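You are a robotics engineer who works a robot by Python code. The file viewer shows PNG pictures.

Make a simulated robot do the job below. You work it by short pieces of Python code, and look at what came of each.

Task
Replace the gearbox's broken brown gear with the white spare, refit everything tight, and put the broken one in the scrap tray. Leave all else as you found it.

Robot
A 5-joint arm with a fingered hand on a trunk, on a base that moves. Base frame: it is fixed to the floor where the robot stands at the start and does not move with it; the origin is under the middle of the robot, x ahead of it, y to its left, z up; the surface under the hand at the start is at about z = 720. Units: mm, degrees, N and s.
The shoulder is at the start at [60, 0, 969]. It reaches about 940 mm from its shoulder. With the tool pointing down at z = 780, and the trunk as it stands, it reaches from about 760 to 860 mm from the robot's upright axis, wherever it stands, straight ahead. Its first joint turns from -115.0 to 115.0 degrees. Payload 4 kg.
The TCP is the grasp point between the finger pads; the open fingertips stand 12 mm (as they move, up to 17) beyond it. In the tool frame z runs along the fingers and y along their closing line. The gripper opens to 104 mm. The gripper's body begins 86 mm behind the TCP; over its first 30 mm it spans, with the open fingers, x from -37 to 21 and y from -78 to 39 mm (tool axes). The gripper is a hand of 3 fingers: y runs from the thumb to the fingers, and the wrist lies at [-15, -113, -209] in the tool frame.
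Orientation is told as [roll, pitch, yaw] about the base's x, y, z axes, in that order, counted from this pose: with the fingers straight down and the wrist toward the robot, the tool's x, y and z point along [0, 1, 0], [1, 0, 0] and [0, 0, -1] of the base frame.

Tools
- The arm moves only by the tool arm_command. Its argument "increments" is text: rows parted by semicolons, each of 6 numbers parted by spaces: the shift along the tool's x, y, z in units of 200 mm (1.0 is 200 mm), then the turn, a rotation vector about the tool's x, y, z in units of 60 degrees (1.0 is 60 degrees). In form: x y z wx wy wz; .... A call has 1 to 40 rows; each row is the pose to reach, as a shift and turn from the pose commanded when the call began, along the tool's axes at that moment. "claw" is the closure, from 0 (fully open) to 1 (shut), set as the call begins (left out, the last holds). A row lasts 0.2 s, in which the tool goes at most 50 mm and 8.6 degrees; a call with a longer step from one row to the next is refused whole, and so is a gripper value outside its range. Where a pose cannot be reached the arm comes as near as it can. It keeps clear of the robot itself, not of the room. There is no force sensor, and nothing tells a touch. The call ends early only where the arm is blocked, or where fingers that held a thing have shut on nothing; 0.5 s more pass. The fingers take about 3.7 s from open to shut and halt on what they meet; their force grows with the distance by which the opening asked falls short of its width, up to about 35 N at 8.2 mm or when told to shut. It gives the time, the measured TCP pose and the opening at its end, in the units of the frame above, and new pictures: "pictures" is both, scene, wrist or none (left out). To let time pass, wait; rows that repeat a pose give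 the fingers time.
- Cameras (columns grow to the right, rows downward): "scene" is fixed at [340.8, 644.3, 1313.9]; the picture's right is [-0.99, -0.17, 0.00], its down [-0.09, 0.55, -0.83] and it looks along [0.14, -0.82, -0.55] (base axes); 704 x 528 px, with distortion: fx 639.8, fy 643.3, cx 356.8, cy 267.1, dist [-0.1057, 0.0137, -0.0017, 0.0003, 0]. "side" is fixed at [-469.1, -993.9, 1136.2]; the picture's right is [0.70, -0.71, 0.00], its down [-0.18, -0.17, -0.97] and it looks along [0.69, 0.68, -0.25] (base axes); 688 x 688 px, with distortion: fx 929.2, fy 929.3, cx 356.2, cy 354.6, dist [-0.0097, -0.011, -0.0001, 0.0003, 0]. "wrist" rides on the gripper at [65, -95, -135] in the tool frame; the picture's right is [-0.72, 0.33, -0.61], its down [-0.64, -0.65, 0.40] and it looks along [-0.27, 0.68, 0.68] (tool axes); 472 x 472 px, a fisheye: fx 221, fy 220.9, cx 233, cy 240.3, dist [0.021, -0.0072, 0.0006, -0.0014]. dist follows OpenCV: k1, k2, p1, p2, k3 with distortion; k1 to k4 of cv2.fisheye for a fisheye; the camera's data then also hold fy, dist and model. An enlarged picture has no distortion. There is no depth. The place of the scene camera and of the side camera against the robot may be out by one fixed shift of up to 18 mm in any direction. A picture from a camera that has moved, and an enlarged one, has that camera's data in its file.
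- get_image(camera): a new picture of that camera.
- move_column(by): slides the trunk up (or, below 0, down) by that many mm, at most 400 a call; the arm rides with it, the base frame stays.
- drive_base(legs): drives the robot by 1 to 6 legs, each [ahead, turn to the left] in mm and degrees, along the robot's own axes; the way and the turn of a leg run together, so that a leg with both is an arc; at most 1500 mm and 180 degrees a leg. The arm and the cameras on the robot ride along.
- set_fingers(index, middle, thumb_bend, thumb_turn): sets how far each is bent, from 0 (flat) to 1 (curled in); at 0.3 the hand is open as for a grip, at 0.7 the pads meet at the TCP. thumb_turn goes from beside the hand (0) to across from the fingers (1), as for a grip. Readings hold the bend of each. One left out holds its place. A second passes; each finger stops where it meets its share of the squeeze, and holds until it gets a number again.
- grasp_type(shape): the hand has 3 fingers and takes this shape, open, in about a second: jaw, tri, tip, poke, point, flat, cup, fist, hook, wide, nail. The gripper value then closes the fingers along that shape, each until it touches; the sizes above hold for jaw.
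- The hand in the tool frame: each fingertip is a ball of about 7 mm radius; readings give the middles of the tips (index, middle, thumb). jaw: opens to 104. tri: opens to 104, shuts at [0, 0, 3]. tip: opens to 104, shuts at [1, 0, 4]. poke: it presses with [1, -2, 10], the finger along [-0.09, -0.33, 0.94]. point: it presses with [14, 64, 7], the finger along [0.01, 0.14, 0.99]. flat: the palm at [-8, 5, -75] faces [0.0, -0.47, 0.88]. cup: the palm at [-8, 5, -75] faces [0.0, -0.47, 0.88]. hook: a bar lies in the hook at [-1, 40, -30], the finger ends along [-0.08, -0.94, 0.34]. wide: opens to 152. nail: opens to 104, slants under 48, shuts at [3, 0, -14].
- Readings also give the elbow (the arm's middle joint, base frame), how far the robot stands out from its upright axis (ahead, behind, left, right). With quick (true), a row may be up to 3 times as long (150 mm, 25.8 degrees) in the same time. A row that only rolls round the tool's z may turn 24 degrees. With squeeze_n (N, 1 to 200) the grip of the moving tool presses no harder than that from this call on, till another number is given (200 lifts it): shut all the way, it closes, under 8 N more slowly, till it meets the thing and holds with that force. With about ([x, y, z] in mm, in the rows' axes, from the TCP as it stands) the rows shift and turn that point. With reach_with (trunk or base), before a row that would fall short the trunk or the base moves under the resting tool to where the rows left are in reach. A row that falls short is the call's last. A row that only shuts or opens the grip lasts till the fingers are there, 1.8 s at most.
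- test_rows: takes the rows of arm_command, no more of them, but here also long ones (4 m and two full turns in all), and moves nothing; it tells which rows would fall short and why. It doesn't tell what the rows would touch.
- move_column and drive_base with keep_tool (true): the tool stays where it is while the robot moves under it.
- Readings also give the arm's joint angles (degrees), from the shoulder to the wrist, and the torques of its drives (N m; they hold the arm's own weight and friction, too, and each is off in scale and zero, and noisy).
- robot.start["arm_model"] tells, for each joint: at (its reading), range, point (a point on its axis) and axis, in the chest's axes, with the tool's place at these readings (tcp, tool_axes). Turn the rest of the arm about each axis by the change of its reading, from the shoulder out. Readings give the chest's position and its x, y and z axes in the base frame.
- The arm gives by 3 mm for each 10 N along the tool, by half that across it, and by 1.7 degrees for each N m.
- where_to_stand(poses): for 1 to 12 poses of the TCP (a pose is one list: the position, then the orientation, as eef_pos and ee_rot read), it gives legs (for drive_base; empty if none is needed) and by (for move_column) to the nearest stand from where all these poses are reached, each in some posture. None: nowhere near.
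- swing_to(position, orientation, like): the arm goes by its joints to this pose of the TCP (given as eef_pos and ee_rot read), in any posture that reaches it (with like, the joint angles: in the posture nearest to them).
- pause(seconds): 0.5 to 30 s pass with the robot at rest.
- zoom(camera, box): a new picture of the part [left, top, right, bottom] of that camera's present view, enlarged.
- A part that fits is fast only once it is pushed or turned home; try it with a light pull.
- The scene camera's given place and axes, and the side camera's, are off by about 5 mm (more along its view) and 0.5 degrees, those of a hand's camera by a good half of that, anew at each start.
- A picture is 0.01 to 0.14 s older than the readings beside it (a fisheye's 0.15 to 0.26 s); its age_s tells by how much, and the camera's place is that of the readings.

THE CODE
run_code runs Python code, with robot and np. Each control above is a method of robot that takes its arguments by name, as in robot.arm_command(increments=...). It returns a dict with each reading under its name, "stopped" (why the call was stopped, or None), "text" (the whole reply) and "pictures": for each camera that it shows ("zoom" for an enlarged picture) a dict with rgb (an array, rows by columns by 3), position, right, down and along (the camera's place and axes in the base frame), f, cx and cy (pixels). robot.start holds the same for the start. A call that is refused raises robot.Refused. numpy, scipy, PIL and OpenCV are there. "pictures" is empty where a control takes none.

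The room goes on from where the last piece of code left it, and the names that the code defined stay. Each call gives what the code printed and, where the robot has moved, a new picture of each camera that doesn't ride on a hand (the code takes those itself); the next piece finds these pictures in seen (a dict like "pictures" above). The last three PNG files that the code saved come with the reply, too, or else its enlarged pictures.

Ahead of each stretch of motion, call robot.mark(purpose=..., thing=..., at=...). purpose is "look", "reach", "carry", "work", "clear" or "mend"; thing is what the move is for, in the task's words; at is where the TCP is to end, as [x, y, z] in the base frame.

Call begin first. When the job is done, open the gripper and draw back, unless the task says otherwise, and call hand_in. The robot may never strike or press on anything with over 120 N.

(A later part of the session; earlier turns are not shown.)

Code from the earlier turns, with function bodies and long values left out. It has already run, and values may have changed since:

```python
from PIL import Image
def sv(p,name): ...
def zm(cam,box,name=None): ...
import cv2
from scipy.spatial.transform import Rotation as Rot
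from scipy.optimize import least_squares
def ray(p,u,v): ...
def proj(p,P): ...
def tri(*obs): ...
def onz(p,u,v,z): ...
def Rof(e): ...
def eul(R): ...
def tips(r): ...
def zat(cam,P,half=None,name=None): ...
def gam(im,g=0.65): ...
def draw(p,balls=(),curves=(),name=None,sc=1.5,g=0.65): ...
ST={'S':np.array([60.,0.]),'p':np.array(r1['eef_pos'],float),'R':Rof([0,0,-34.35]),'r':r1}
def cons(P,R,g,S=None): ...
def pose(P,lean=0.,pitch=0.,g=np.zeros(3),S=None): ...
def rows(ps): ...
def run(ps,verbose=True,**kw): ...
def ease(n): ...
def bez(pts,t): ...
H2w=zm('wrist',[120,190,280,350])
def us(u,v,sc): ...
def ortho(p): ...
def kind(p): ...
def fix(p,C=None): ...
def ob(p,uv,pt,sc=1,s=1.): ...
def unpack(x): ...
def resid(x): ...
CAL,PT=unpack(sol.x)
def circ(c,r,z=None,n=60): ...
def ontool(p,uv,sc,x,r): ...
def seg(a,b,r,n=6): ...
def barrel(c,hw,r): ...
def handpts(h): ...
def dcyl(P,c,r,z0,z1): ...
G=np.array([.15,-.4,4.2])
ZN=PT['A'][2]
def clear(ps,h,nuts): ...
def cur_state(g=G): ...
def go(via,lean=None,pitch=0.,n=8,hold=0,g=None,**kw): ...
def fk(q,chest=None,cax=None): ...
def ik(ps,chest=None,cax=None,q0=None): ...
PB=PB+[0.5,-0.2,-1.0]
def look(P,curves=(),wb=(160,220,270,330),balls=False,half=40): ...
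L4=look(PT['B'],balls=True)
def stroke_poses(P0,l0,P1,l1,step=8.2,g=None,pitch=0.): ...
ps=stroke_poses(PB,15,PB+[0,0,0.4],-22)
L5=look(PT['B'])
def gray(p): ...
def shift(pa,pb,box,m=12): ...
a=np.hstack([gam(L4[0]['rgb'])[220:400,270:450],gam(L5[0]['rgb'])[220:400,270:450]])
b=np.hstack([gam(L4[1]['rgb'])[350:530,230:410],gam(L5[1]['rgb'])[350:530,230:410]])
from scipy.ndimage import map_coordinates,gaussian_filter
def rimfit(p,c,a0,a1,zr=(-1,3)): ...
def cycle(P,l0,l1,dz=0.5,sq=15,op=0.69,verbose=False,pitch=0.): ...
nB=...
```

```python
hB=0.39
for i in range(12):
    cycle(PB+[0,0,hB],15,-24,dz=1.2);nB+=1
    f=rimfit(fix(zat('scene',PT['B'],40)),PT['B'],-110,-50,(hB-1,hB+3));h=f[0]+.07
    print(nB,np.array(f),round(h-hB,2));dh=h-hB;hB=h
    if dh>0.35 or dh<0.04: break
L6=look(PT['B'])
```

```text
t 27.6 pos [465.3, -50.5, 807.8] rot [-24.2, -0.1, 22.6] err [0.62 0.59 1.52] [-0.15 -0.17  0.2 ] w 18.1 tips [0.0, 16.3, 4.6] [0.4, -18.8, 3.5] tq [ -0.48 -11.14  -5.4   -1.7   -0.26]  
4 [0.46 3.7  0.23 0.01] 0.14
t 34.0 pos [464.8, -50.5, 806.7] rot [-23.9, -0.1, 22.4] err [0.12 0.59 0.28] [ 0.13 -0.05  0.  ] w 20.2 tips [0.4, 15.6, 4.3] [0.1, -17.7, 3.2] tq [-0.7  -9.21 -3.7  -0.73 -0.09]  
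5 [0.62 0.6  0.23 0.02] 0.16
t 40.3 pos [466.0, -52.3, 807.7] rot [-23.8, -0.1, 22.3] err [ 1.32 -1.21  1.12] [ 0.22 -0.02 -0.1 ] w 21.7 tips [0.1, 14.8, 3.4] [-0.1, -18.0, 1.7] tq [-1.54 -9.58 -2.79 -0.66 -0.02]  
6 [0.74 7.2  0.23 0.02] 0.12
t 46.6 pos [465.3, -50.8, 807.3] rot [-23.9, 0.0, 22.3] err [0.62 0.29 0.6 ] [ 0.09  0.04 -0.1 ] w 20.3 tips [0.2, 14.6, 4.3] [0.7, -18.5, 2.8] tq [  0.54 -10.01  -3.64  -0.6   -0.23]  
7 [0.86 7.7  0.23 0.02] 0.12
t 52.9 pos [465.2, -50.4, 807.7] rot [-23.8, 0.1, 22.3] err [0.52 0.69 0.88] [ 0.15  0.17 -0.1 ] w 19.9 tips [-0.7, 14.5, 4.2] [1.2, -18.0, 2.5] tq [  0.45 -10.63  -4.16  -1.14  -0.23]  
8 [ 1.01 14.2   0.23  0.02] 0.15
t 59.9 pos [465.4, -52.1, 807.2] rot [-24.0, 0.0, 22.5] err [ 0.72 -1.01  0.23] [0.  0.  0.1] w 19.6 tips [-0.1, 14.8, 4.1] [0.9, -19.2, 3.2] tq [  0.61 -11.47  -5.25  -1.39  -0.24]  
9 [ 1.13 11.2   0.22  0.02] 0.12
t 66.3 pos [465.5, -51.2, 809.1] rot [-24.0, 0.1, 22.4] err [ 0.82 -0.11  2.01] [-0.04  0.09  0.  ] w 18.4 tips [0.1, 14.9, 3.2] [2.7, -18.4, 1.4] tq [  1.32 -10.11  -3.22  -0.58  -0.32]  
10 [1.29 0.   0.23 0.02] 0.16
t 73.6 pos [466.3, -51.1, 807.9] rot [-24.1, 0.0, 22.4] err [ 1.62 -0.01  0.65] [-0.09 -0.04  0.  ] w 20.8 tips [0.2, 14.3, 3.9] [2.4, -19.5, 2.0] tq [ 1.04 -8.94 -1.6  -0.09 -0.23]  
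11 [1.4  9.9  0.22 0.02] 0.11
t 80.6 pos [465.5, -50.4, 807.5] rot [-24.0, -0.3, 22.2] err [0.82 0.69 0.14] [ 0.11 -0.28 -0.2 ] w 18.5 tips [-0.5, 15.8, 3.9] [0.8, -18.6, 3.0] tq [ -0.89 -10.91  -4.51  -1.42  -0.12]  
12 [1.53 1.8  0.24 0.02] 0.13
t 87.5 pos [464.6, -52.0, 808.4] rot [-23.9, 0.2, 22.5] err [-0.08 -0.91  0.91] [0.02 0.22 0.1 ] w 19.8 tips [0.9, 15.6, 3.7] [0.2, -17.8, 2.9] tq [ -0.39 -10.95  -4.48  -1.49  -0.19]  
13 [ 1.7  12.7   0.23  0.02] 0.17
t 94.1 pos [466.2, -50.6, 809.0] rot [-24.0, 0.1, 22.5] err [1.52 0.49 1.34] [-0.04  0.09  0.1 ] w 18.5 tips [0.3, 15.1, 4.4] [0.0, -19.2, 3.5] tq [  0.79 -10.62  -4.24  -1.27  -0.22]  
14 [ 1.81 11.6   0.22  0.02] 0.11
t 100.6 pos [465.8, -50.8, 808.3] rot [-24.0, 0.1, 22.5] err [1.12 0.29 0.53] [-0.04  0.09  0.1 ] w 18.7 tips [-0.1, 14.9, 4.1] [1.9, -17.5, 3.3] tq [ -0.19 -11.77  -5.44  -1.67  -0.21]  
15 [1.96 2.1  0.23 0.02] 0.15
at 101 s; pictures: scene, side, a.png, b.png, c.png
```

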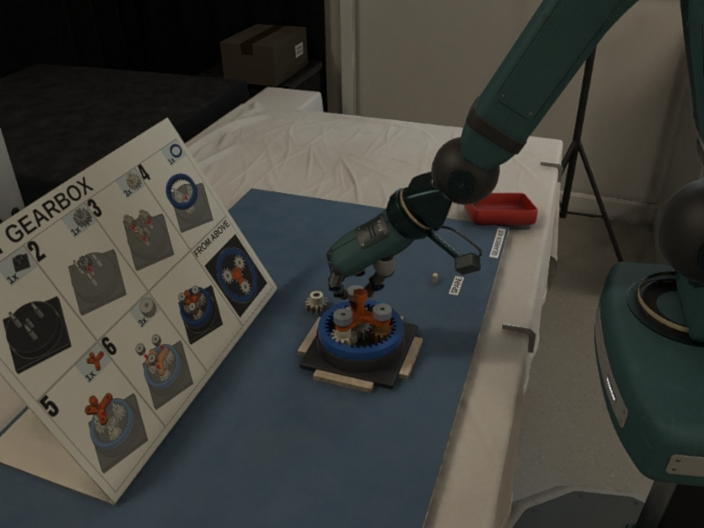

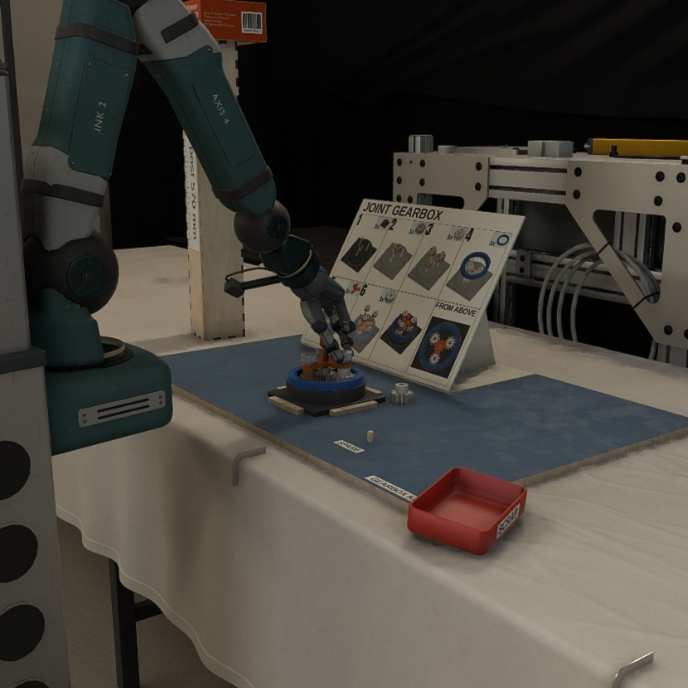

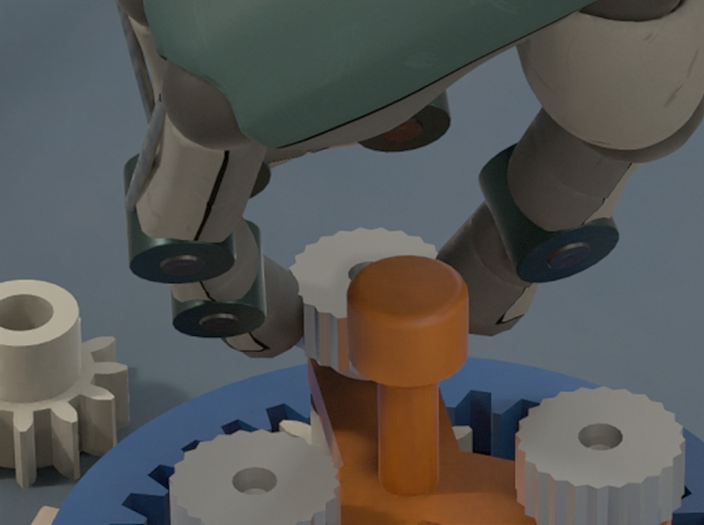

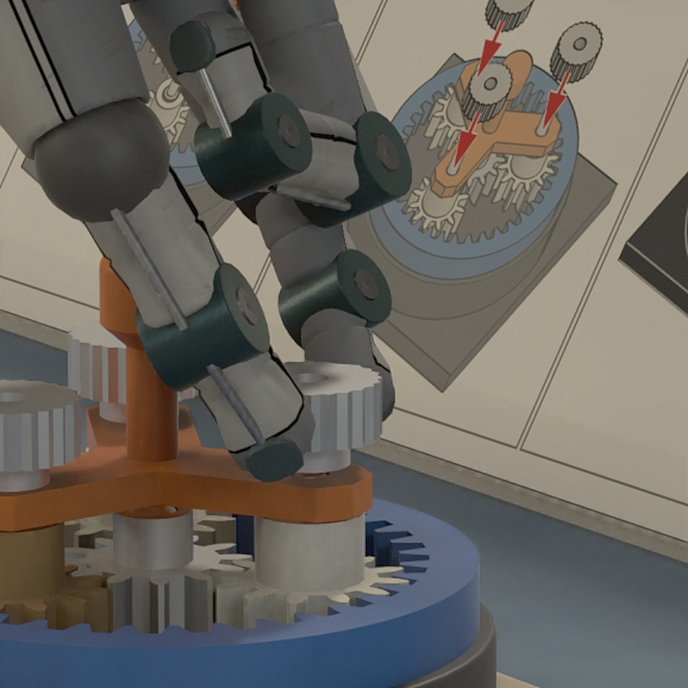

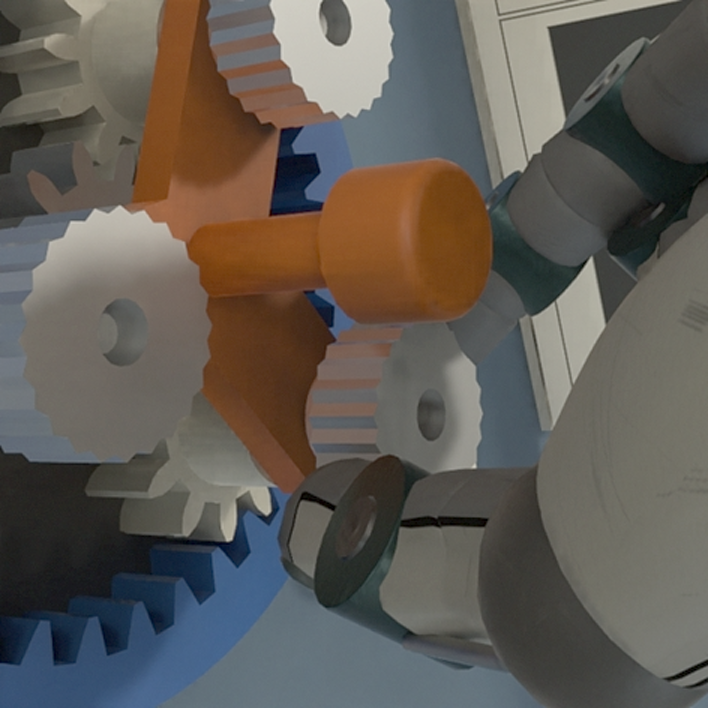

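```python
GI=np.array([0.1,23.5,4.5]);GT=np.array([0.1,-24.6,3.9])
RI,RT=17.3,18.1
def orb(c,which,a,lean,dr=0.):
    r=(RI if which=='i' else RT)+dr
    return pose(c+r*np.array([np.cos(np.radians(a)),np.sin(np.radians(a)),0]),lean,0,GI if which=='i' else GT)
def clear(ps,h,nuts,studs='',knob=True):
    Hh=handpts(h);P=ps[0]+Hh[:,:3]@ps[1].T
    d=([dcyl(P,PT['K'],8.9,813,827.8),dcyl(P,PT['K'],4.5,790,815)] if knob else [])+[dcyl(P,PT[k],12.5,ZN-10,ZN) for k in nuts]+[dcyl(P,PT[k],3,780,804) for k in studs]
    return min((x-Hh[:,3]).min() for x in d)
def table(k,lean,nuts,studs='',dz=0):
    c=PT[k]+[0,0,-4.8+dz];y=eul(pose(c,lean,0,G)[1])[2];rel=np.arange(-80,81,10)
    print(k,'lean',lean,'yaw %.0f'%y,'\n  i',np.array([clear(orb(c,'i',y+a,lean,1),24,nuts,studs) for a in rel]).round().astype(int),'\n  t',np.array([clear(orb(c,'t',y+180-a,lean,1),24,nuts,studs) for a in rel]).round().astype(int))
print(np.arange(-80,81,10))
for l in (-5,-12,-20): table('B',l,'AC',dz=2)
for l in (5,0,-10,-20): table('C',l,'A','B',1)
for l in (-20,-30,-40): table('A',l,'','BC',1)
for l in (35,45): table('A',l,'','BC',1)
draw(fix(H2w),[],[circ(PT[k],2.2,ZN-4.5) for k in 'ABC'],'a.png',3);
```

```text
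[-80 -70 -60 -50 -40 -30 -20 -10   0  10  20  30  40  50  60  70  80]
B lean -5 yaw -2 
  i [25 24 22 21 19 17 15 14 12  9  6  4  1 -1 -3 -5 -5] 
  t [ 24  23  21  19  17  15  13  10   7   5   2  -1  -3  -6  -7  -9 -10]
B lean -12 yaw 8 
  i [21 22 23 24 23 21 19 16 14 12 11  8  6  4  3  2 -1] 
  t [22 21 20 19 17 16 14 12 10  7  5  3  0 -2 -4 -7 -9]
B lean -20 yaw 18 
  i [14 15 16 17 17 17 17 16 13 10  8  6  5  3  1 -2 -5] 
  t [19 19 19 19 18 17 16 14 13 10  8  6  5  2 -1 -4 -7]
C lean 5 yaw -10 
  i [-11  -9  -7  -5  -3   0   3   3   3   4   4   5   6   8   9  10  11] 
  t [-11 -11  -9  -8  -6  -4  -2   2   5   8  10  13  15  18  20  21  21]
C lean 0 yaw -2 
  i [-11 -11 -10  -7  -5  -2   1   3   5   6   7   8   9  10  11  12  12] 
  t [-10 -11 -10  -8  -7  -6  -3   0   3   7  10  13  15  18  19  21  21]
C lean -10 yaw 12 
  i [-10  -9  -7  -6  -5  -3  -1   0   1   2   3   4   4   5   5   5   5] 
  t [ -6  -9 -10  -9  -8  -7  -6  -2   1   4   7  10  13  15  17  18  19]
C lean -20 yaw 25 
  i [-2 -2 -1 -3 -5 -5 -4 -2  0  0 -1 -2 -2 -3 -4 -5 -6] 
  t [ -3  -6  -9 -10  -9  -8  -8  -5  -2   1   4   7  10  12  14  16  18]
A lean -20 yaw 22 
  i [-1 -3 -6 -8 -6 -4 -2  0  3  7  9 10 11 13 15 17 18] 
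  t [ 3  3  1 -2 -3 -4 -2  1  5  8 10 12 14 14 14 14 14]
A lean -30 yaw 33 
  i [-3 -5 -5 -3 -2  0  3  6  8 11 14 16 19 21 23 25 27] 
  t [-3 -2  0  3  1  2  4  6  9 12 15 19 20 21 22 23 23]
A lean -40 yaw 41 
  i [-1 -2 -1  0  1  3  5  8 10 13 16 18 21 23 26 28 29] 
  t [-7 -4 -1  2  5  6  8 10 12 15 19 22 25 27 28 29 30]
A lean 35 yaw -46 
  i [24 23 21 19 16 13 10  7  4  1 -2 -5 -6 -8 -7 -5 -2] 
  t [19 19 18 18 17 16 13 10  6  4  1 -1 -1  1  3  2  2]
A lean 45 yaw -53 
  i [28 26 24 21 19 16 13 11  8  5  3  0 -3 -5 -5 -5 -3] 
  t [24 24 23 22 20 19 15 12  9  7  4  2  2  3  0 -2 -3]
at 101 s; pictures: a.png
```

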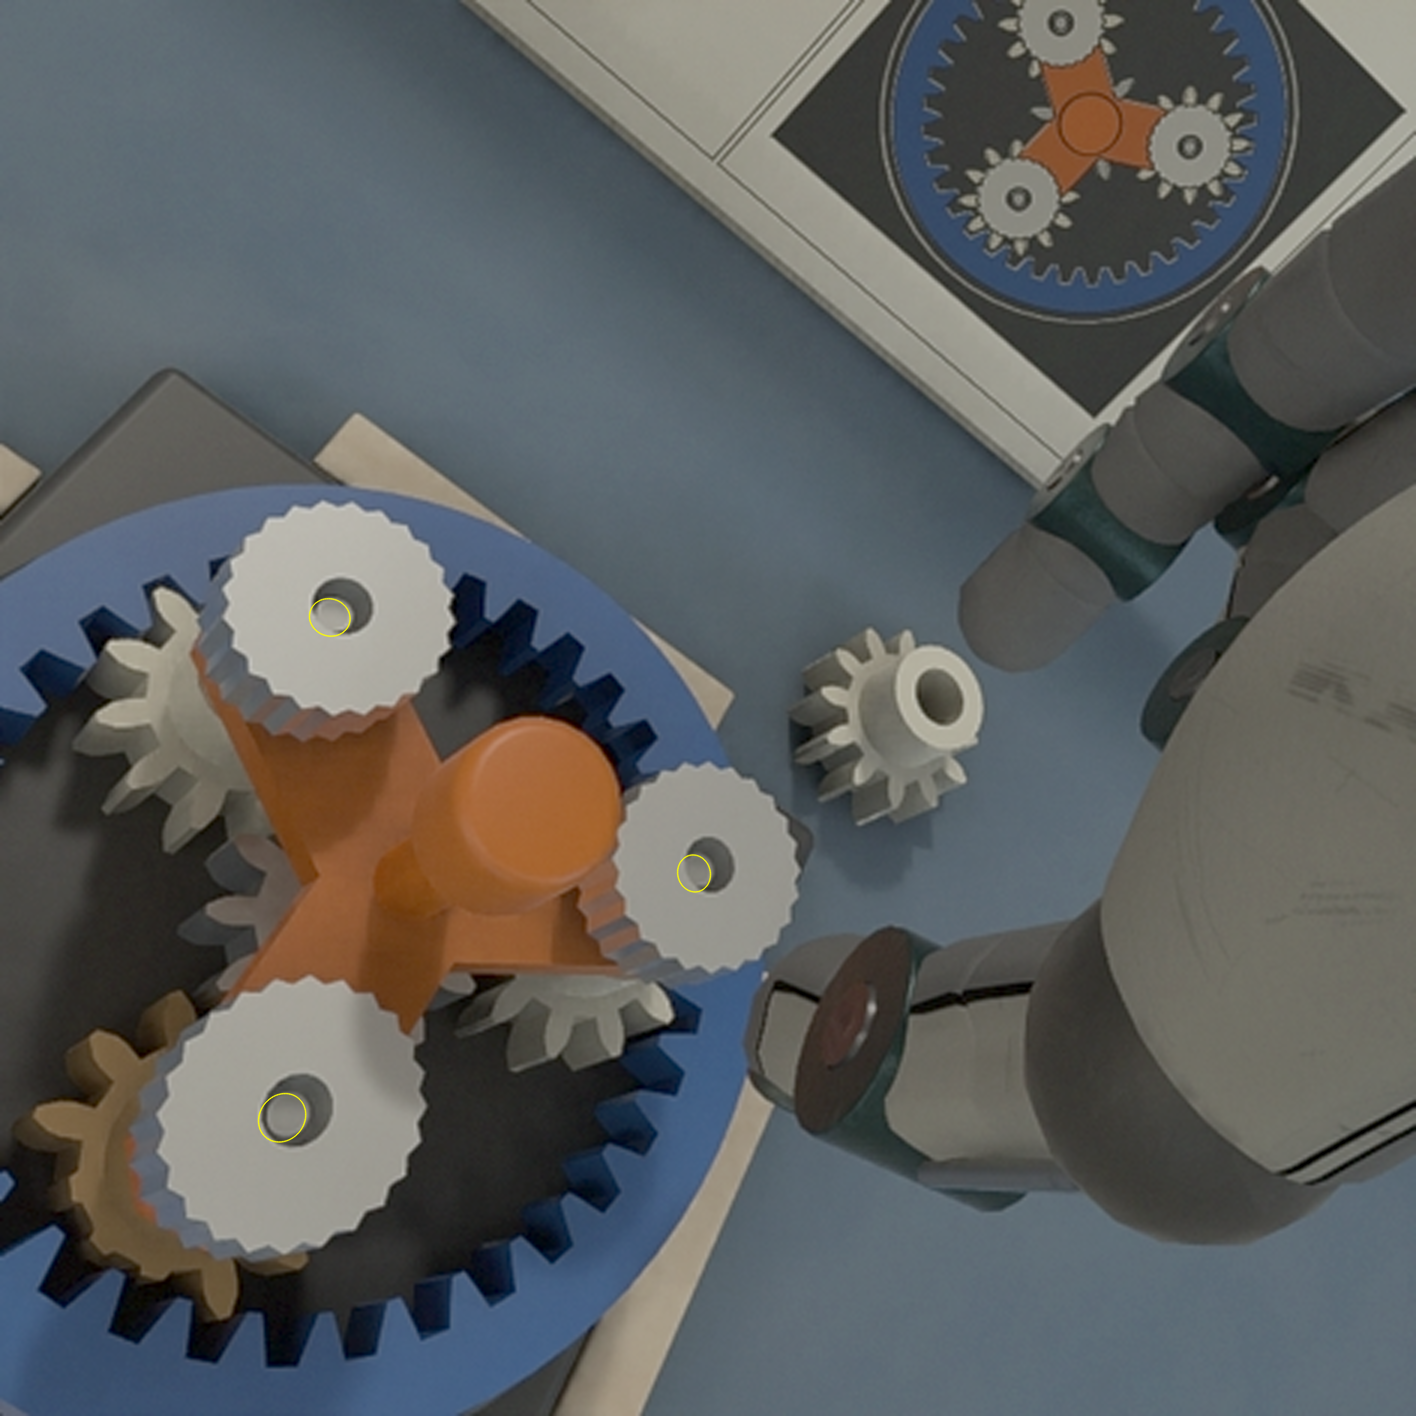

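```python
def hula_loop(c,lean,ia,ta,sgn=1,step=17.,dr=0.):
    """closed loop that begins as the index comes onto the rim; ia, ta = (lo,hi) toward +v"""
    y=eul(pose(c,lean,0,G)[1])[2]
    def arc(w,a0,a1):
        n=int(np.ceil(abs(a1-a0)/step));e=8*np.sign(a1-a0)
        return [orb(c,w,a0-e,lean,3.5)]+[orb(c,w,a,lean,dr) for a in np.linspace(a0,a1,n+1)]+[orb(c,w,a1+e,lean,3.5)]
    I=[y+ia[0],y+ia[1]];T=[y+180-ta[1],y+180-ta[0]]
    if sgn<0: I=I[::-1];T=T[::-1]
    return arc('i',*I),arc('t',*T)
def measB():
    global hB
    f=rimfit(fix(zat('scene',PT['B'],40)),PT['B'],-110,-50,(hB-2.5,hB+3.5));h=f[0]+.07;print('B',np.array(f),'h %.2f dh %.2f'%(h,h-hB));dh=h-hB;hB=h;return dh
c=PB+[0,0,hB+.5]
I,T=hula_loop(c,-16,(-70,30),(-70,20))
print([round(clear(p,24,'AC')) for p in I+T],[round(ik(p)[0][2],1) for p in I+T])
ps=[(ST['p'],ST['R']),pose(c,-20,0,G)]+T+I
print(robot.test_rows(increments=rows(ps))['text'])
robot.mark(purpose='work',thing='gearbox nut (right)',at=ps[-1][0].tolist())
if max(ik(p)[0][2] for p in ps)<146.8 and min(clear(p,24,'AC') for p in ps)>2:
    run(ps,claw=0.69);measB();L6=look(PT['B'],balls=True)
```

```text
[21, 19, 20, 21, 20, 16, 12, 8, 5, 7, 6, 10, 13, 15, 17, 19, 20, 24] [np.float64(145.1), np.float64(145.1), np.float64(144.6), np.float64(144.2), np.float64(144.1), np.float64(144.2), np.float64(144.6), np.float64(145.2), np.float64(145.2), np.float64(143.0), np.float64(142.4), np.float64(142.2), np.float64(141.9), np.float64(141.4), np.float64(140.7), np.float64(139.8), np.float64(139.0), np.float64(138.4)]
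every row is in reach
fingertips at the last pose, as now bent (base frame): [[470.0, -38.0, 805.0], [451.0, -33.0, 868.0], [438.0, -45.0, 806.0]]
t 105.7 pos [456.9, -40.6, 809.4] rot [-16.0, -0.1, 14.3] err [1.96 0.63 1.73] [ 0.02 -0.1  -0.05] w 30.3 tips [-0.2, 22.5, 4.6] [0.6, -24.1, 3.2] tq [-0.09 -8.52 -3.76 -0.51 -0.13]  
B [2.15 9.2  0.24 0.05] h 2.22 dh 0.19
at 106 s; pictures: scene, side, a.png, b.png, c.png
```

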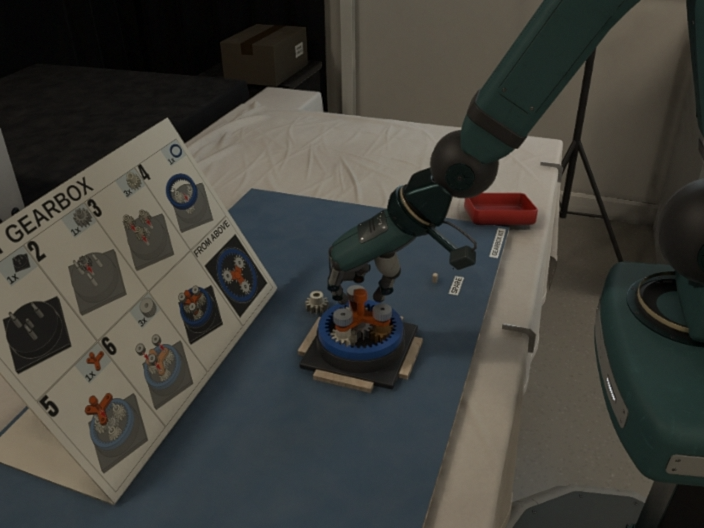

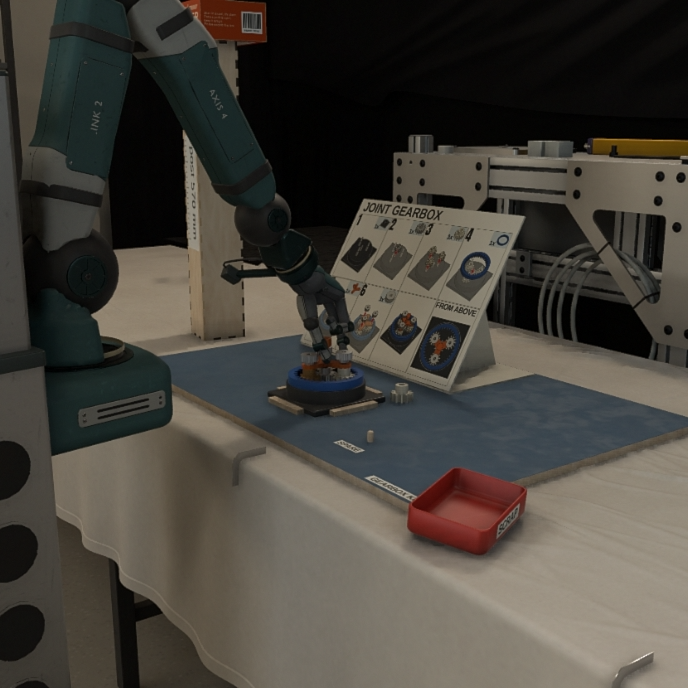

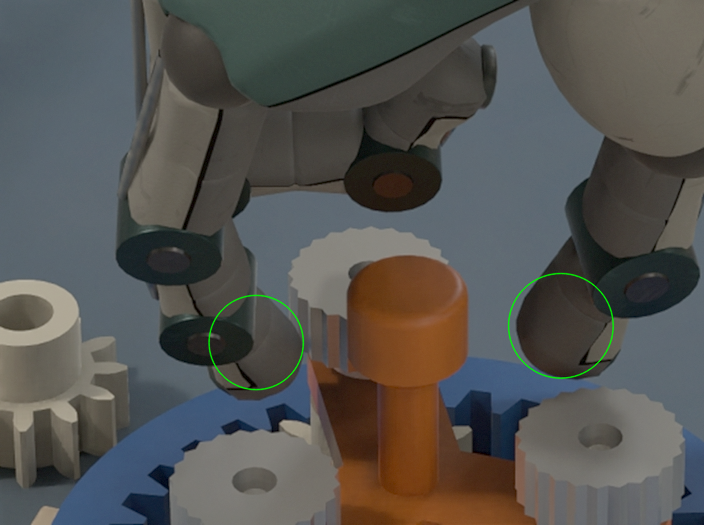

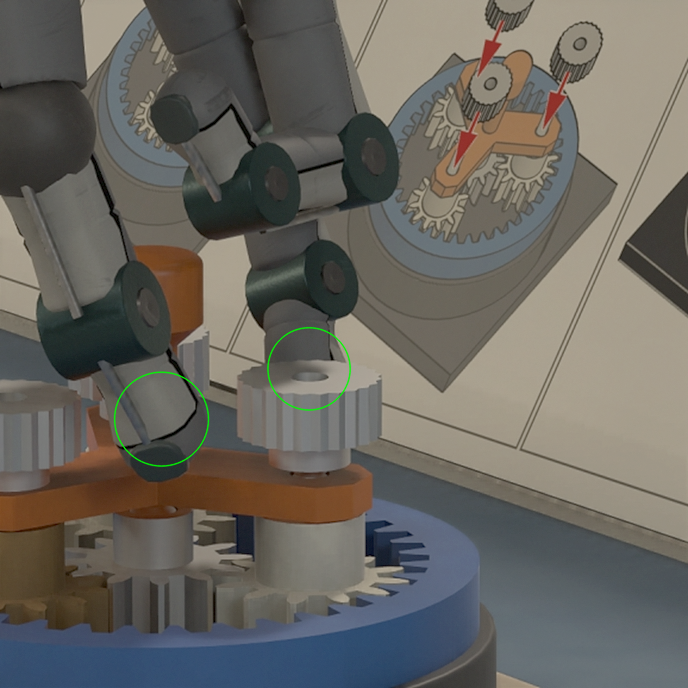

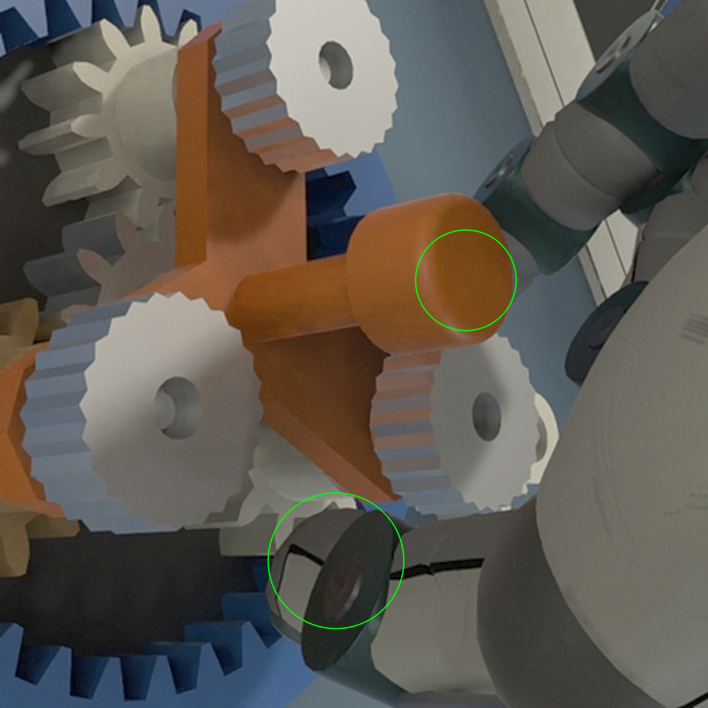

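```python
c=PB+[-0.5,0,hB]
I,T=hula_loop(c,-16,(-70,30),(-70,20),dr=-1.5)
run(T);measB();run(I);measB();L6=look(PT['B'],balls=True)
```

```text
t 108.0 pos [487.6, -67.6, 807.1] rot [-15.9, 0.3, 11.4] err [-1.14  0.95  0.32] [0.04 0.31 0.2 ] w 29.0 tips [-0.2, 22.5, 4.6] [0.0, -19.9, 1.9] tq [  1.02 -10.88  -3.37  -0.65  -0.24]  
B [2.21 9.8  0.21 0.04] h 2.28 dh 0.06
t 110.3 pos [454.3, -41.2, 808.0] rot [-16.0, -0.2, 14.4] err [-0.14  0.03  0.64] [ 0.05 -0.19  0.06] w 31.8 tips [-0.5, 20.7, 3.2] [0.6, -24.0, 2.4] tq [-0.27 -8.3  -3.76 -0.52 -0.07]  
B [ 2.5  12.4   0.23  0.19] h 2.57 dh 0.29
at 110 s; pictures: scene, side, a.png, b.png, c.png
```

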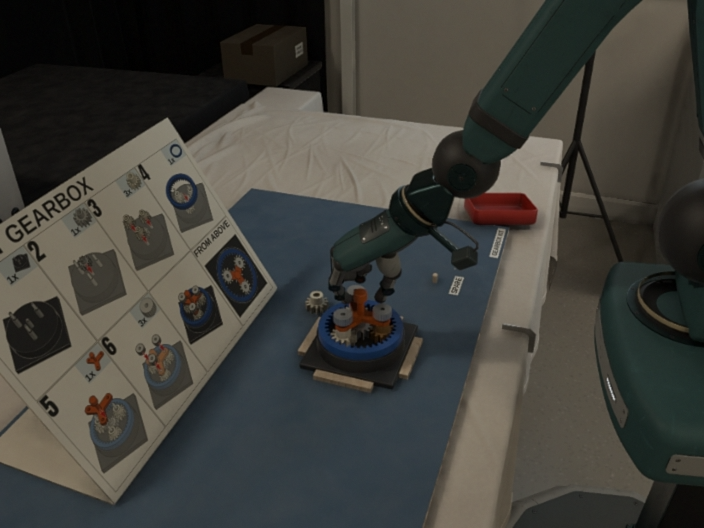

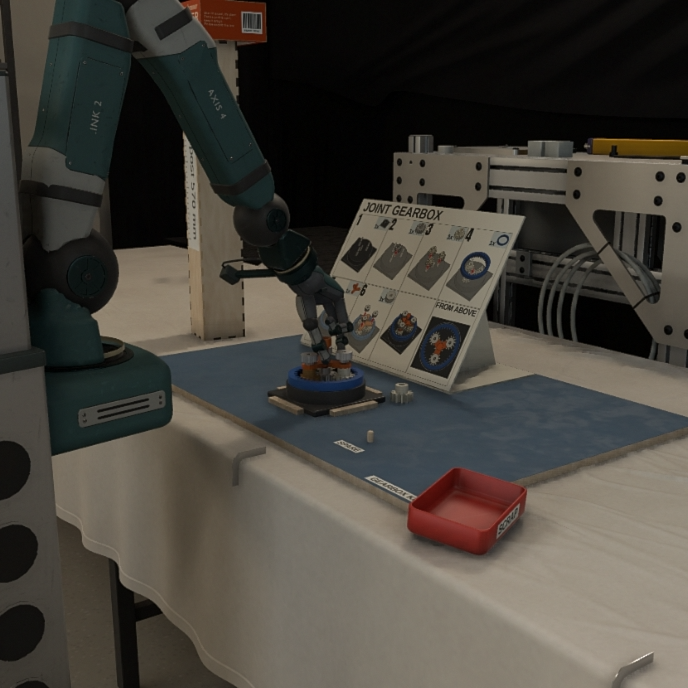

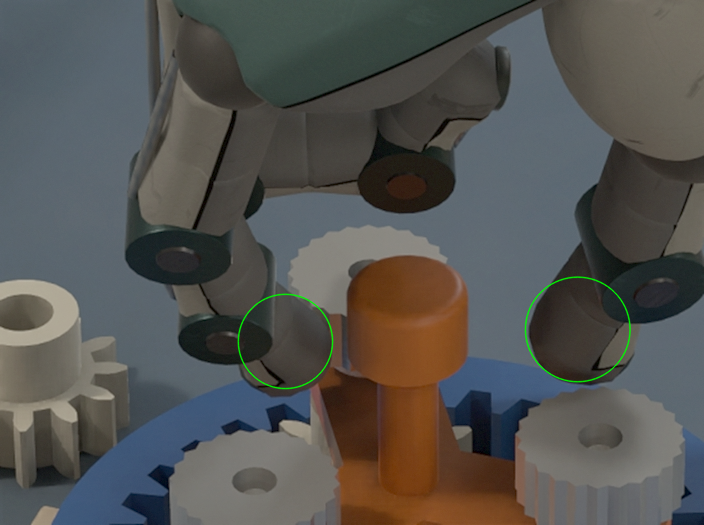

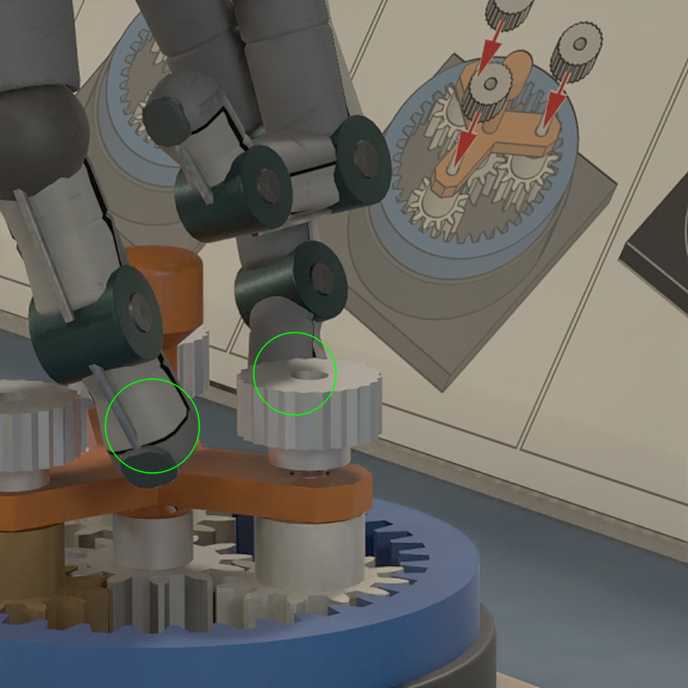

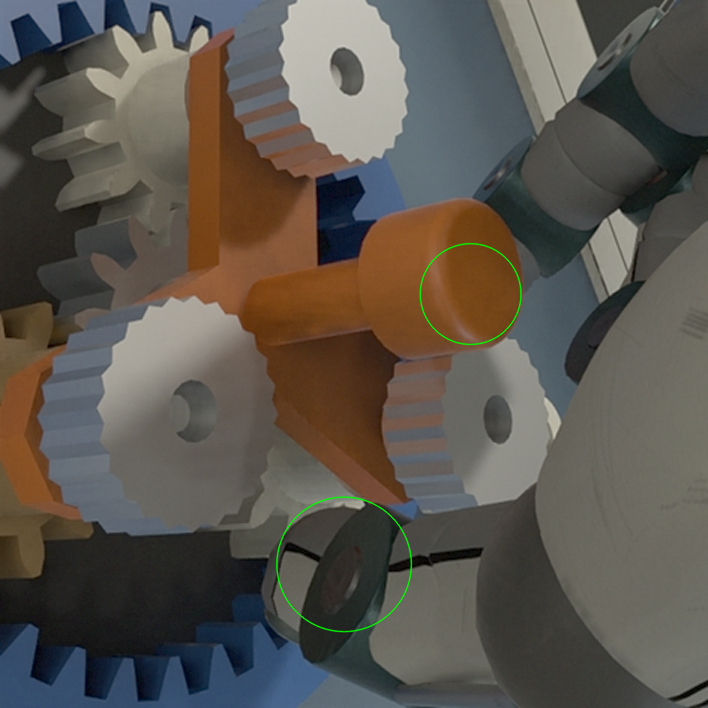

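```python
c=PB+[-0.5,0,hB]
I,T=hula_loop(c,-16,(-70,30),(-70,20),dr=-3.2,step=14)
run(T);measB();Lx=look(PT['B'],balls=True);run(I);measB();
```

```text
t 112.8 pos [490.6, -67.5, 807.6] rot [-16.0, -0.1, 11.4] err [1.86 1.05 0.47] [ 0.02 -0.1   0.2 ] w 29.5 tips [-0.2, 22.8, 2.9] [0.2, -19.3, 2.1] tq [ -0.12 -10.83  -3.59  -0.52  -0.11]  
B [ 2.58 11.4   0.24  0.44] h 2.65 dh 0.08
t 115.5 pos [454.5, -40.1, 808.0] rot [-15.8, -0.3, 14.2] err [0.06 1.13 0.29] [ 0.27 -0.24 -0.14] w 30.4 tips [-0.2, 19.0, 3.8] [0.6, -24.0, 3.3] tq [ 0.38 -8.87 -3.07 -0.41 -0.21]  
B [4.13 0.3  0.21 0.68] h 4.20 dh 1.55
at 115 s; pictures: scene, side, a.png, b.png, c.png
```

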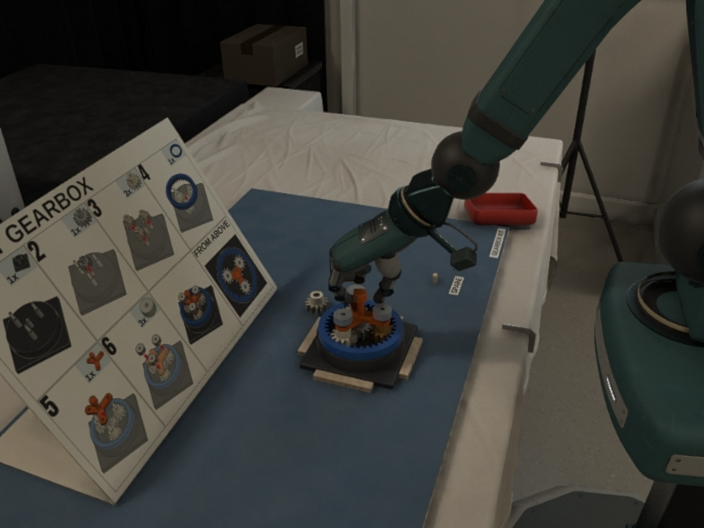

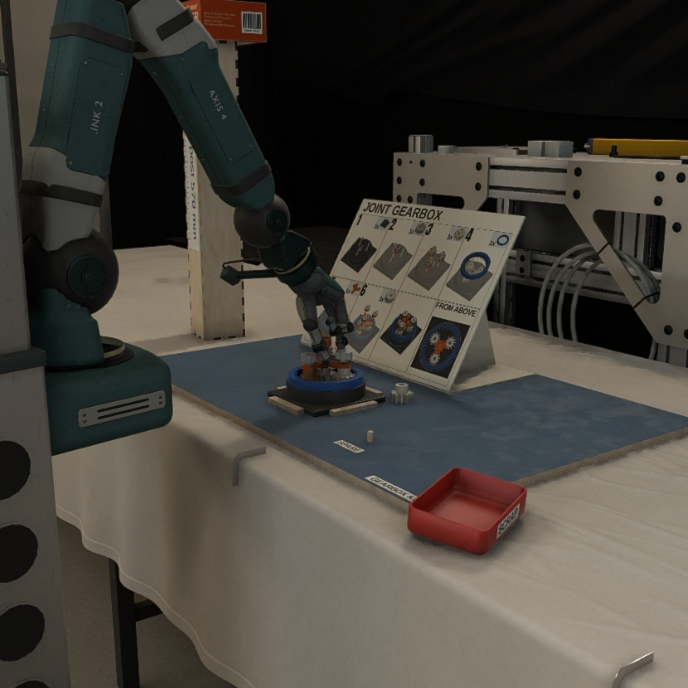

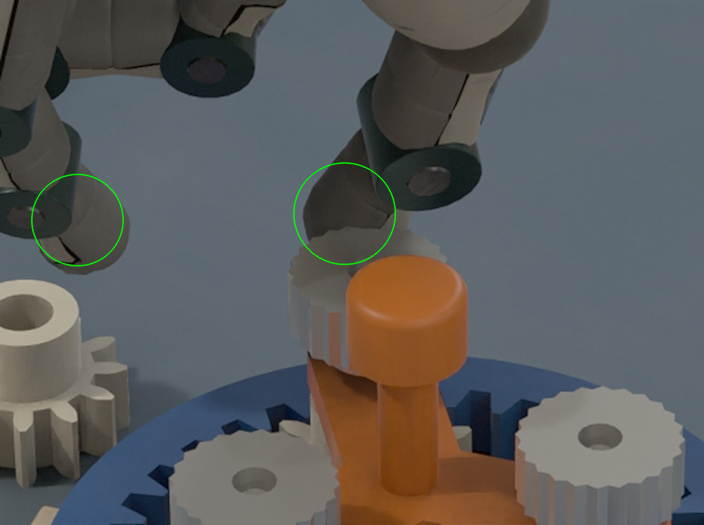

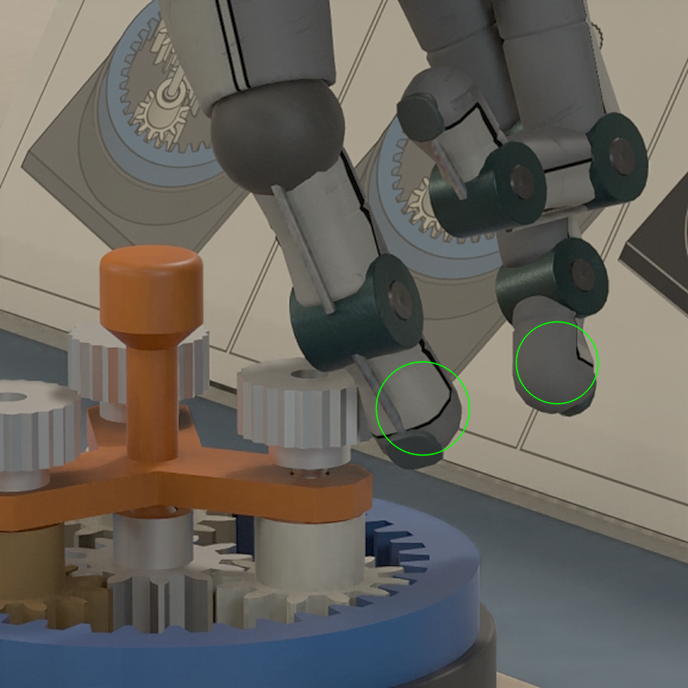

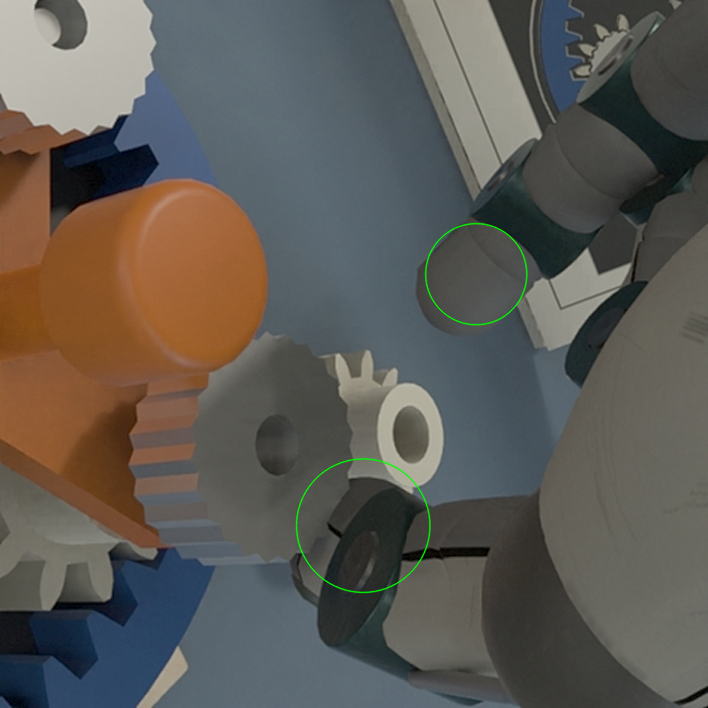

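```python
L7=look(PT['B'],half=22)
print(rimfit(L7[0],PT['B'],-110,-50,(1,6)),rimfit(L7[0],PT['B'],-110,-50,(1.5,4)))
```

```text
(np.float64(4.0), np.float64(14.5), np.float64(0.27), np.float64(0.66)) (np.float64(2.86), np.float64(3.9), np.float64(0.24), np.float64(0.04))
at 115 s; pictures: a.png, b.png, c.png
```

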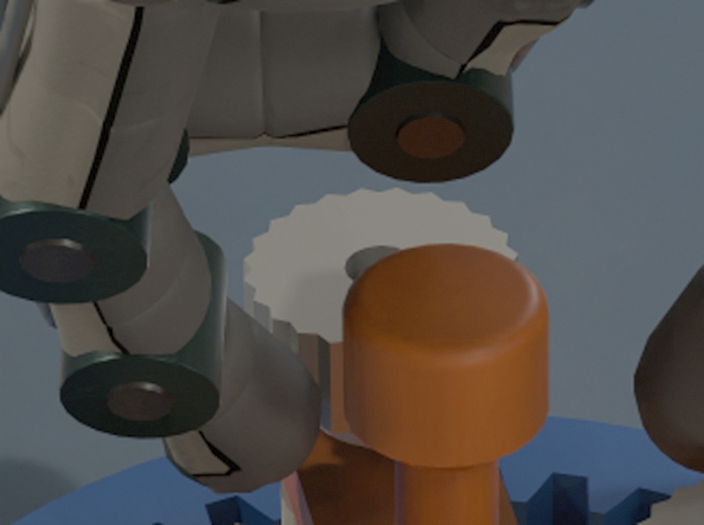

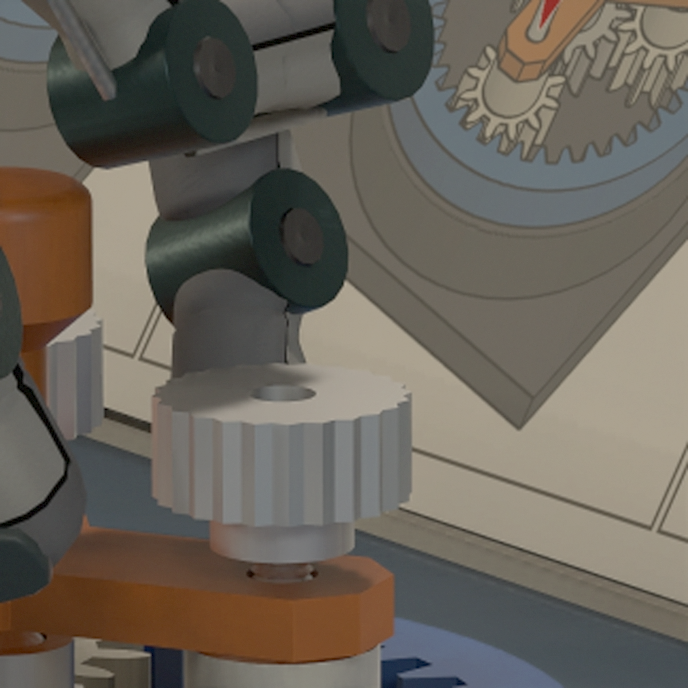

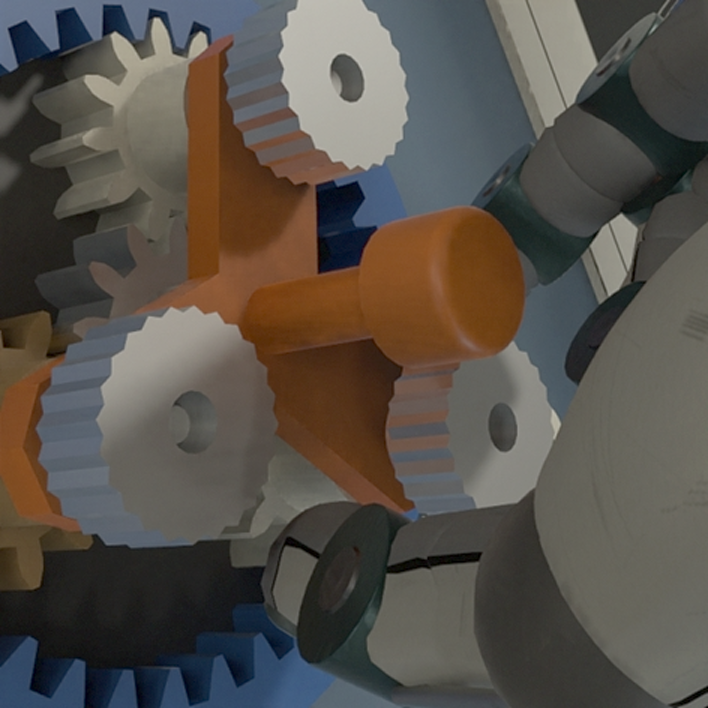

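```python
hB=2.93
def measB(lo=-.8,hi=1.6):
    global hB
    f=rimfit(fix(zat('scene',PT['B'],40)),PT['B'],-110,-50,(hB+lo,hB+hi));h=f[0]+.07;print('B',np.array(f),'h %.2f dh %.2f'%(h,h-hB));dh=h-hB;hB=h;return dh
P=PB+[0,0,hB]
ps=[pose(P,-14,0,G)]+stroke_poses(P,-14,P,15)
run(ps,claw=.69)
run([ps[-1]]+stroke_poses(P,15,P+[0,0,1.5],-24),claw=1,squeeze_n=15)
dh=measB(hi=2.5)
L7=look(PT['B'])
```

```text
t 117.6 pos [465.7, -52.3, 808.9] rot [15.1, 0.1, -30.4] err [1.07 1.66 1.16] [0.14 0.04 0.12] w 30.3 tips [0.9, 22.8, 4.2] [0.6, -24.0, 3.3] tq [ 0.83 -9.19 -2.89 -0.73 -0.22]  
t 120.6 pos [464.5, -48.7, 810.4] rot [-23.9, 0.0, 22.5] err [-0.18  2.39  1.28] [0.09 0.04 0.1 ] w 17.4 tips [0.5, 13.8, 4.1] [1.2, -19.4, 2.9] tq [  0.91 -10.35  -3.83  -0.88  -0.32]  
B [2.43 6.5  0.1  0.12] h 2.50 dh -0.43
at 121 s; pictures: scene, side, a.png, b.png, c.png
```

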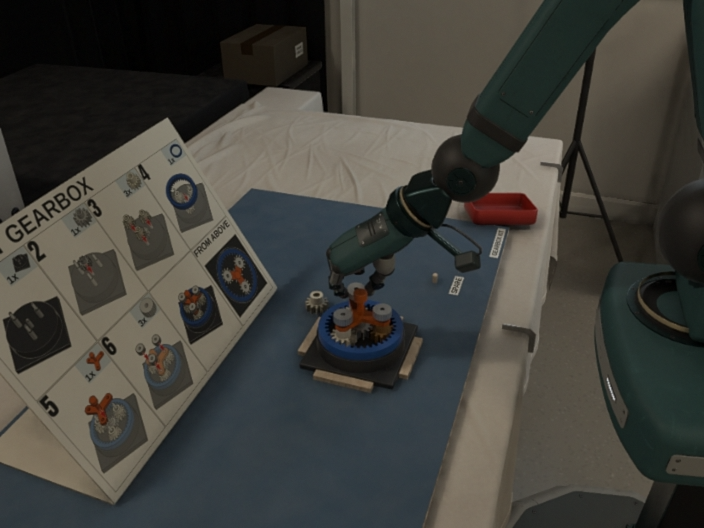

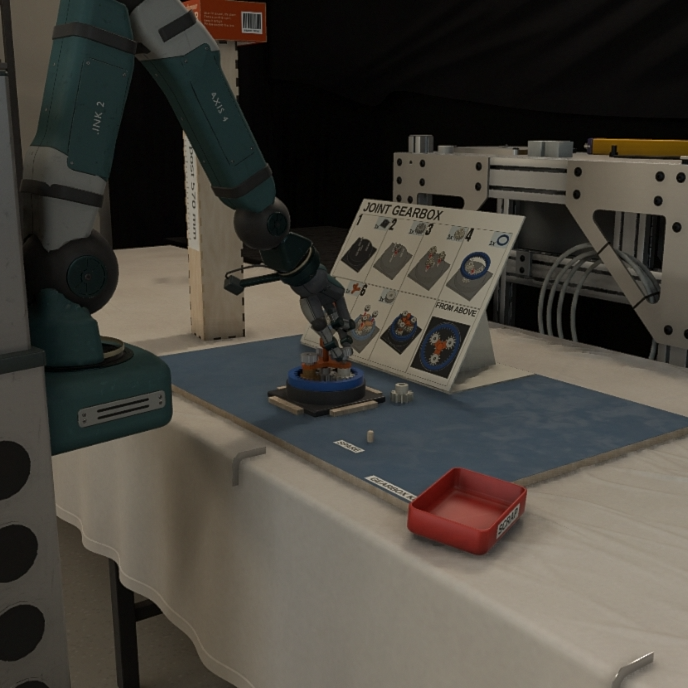

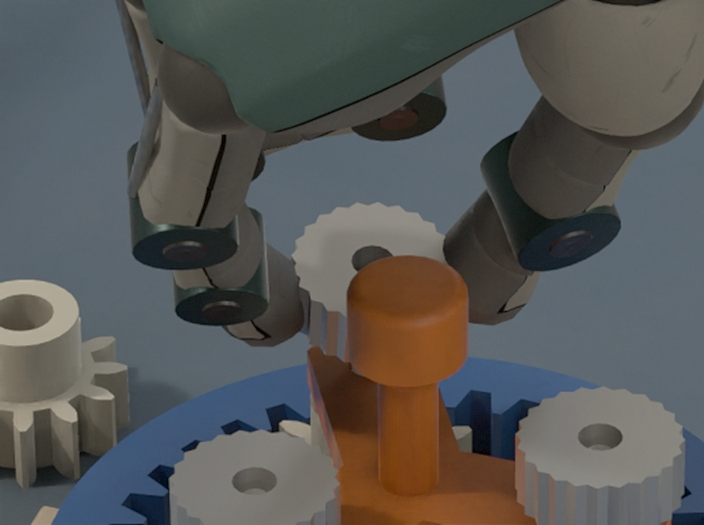

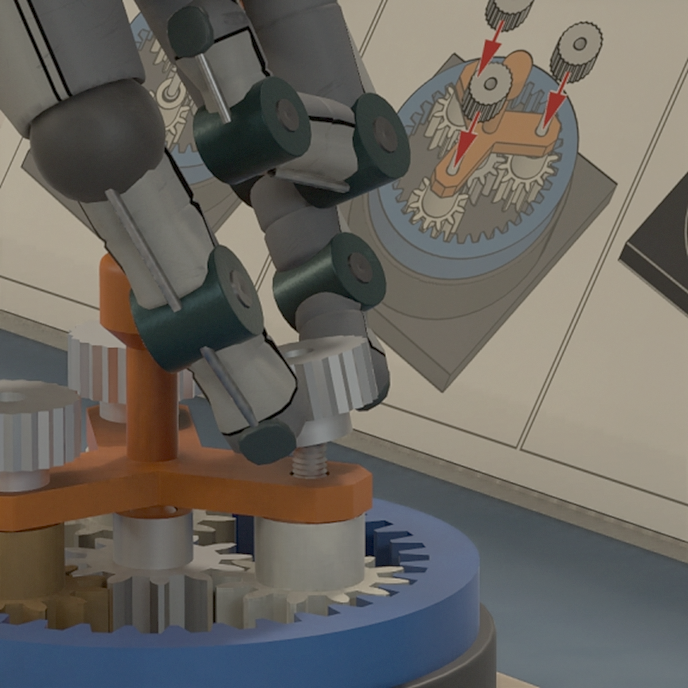

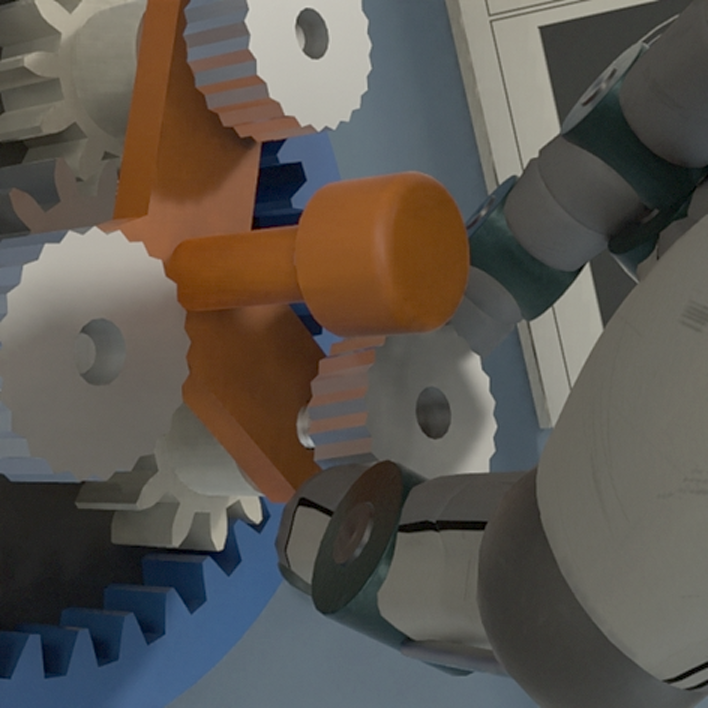

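```python
ZM=PT['S'][2]-24
spotB=np.array([468.,-158.,ZM+10])
robot.mark(purpose='carry',thing='gearbox nut (right)',at=spotB.tolist())
P0,l0,_=cur_state()
P1=P0+[0,0,3.];P2=P0+[0,0,14.]
ps=[pose(P0+(P1-P0)*t,l0+(-11-l0)*t,0,G) for t in (1/3,2/3,1)]+[pose(P0+[0,0,8.],-11,0,G),pose(P2,-11,0,G)]
ps+=[pose(bez([P2,P2+[0,-10,22],spotB+[0,-5,105],spotB+[0,0,9]],t),-11,0,G) for t in np.sin(np.arange(1,11)/10*np.pi/2)]
run(ps)
L8=look(spotB)
```

```text
t 123.8 pos [467.7, -157.3, 756.2] rot [-11.0, 0.2, -7.3] err [-0.78  0.1   2.01] [0.03 0.2  0.03] w 16.9 tips [0.5, 13.8, 4.1] [-0.8, -19.3, 3.3] tq [  0.36 -12.37  -2.41  -0.68  -0.21]
at 124 s; pictures: scene, side, a.png, b.png, c.png
```

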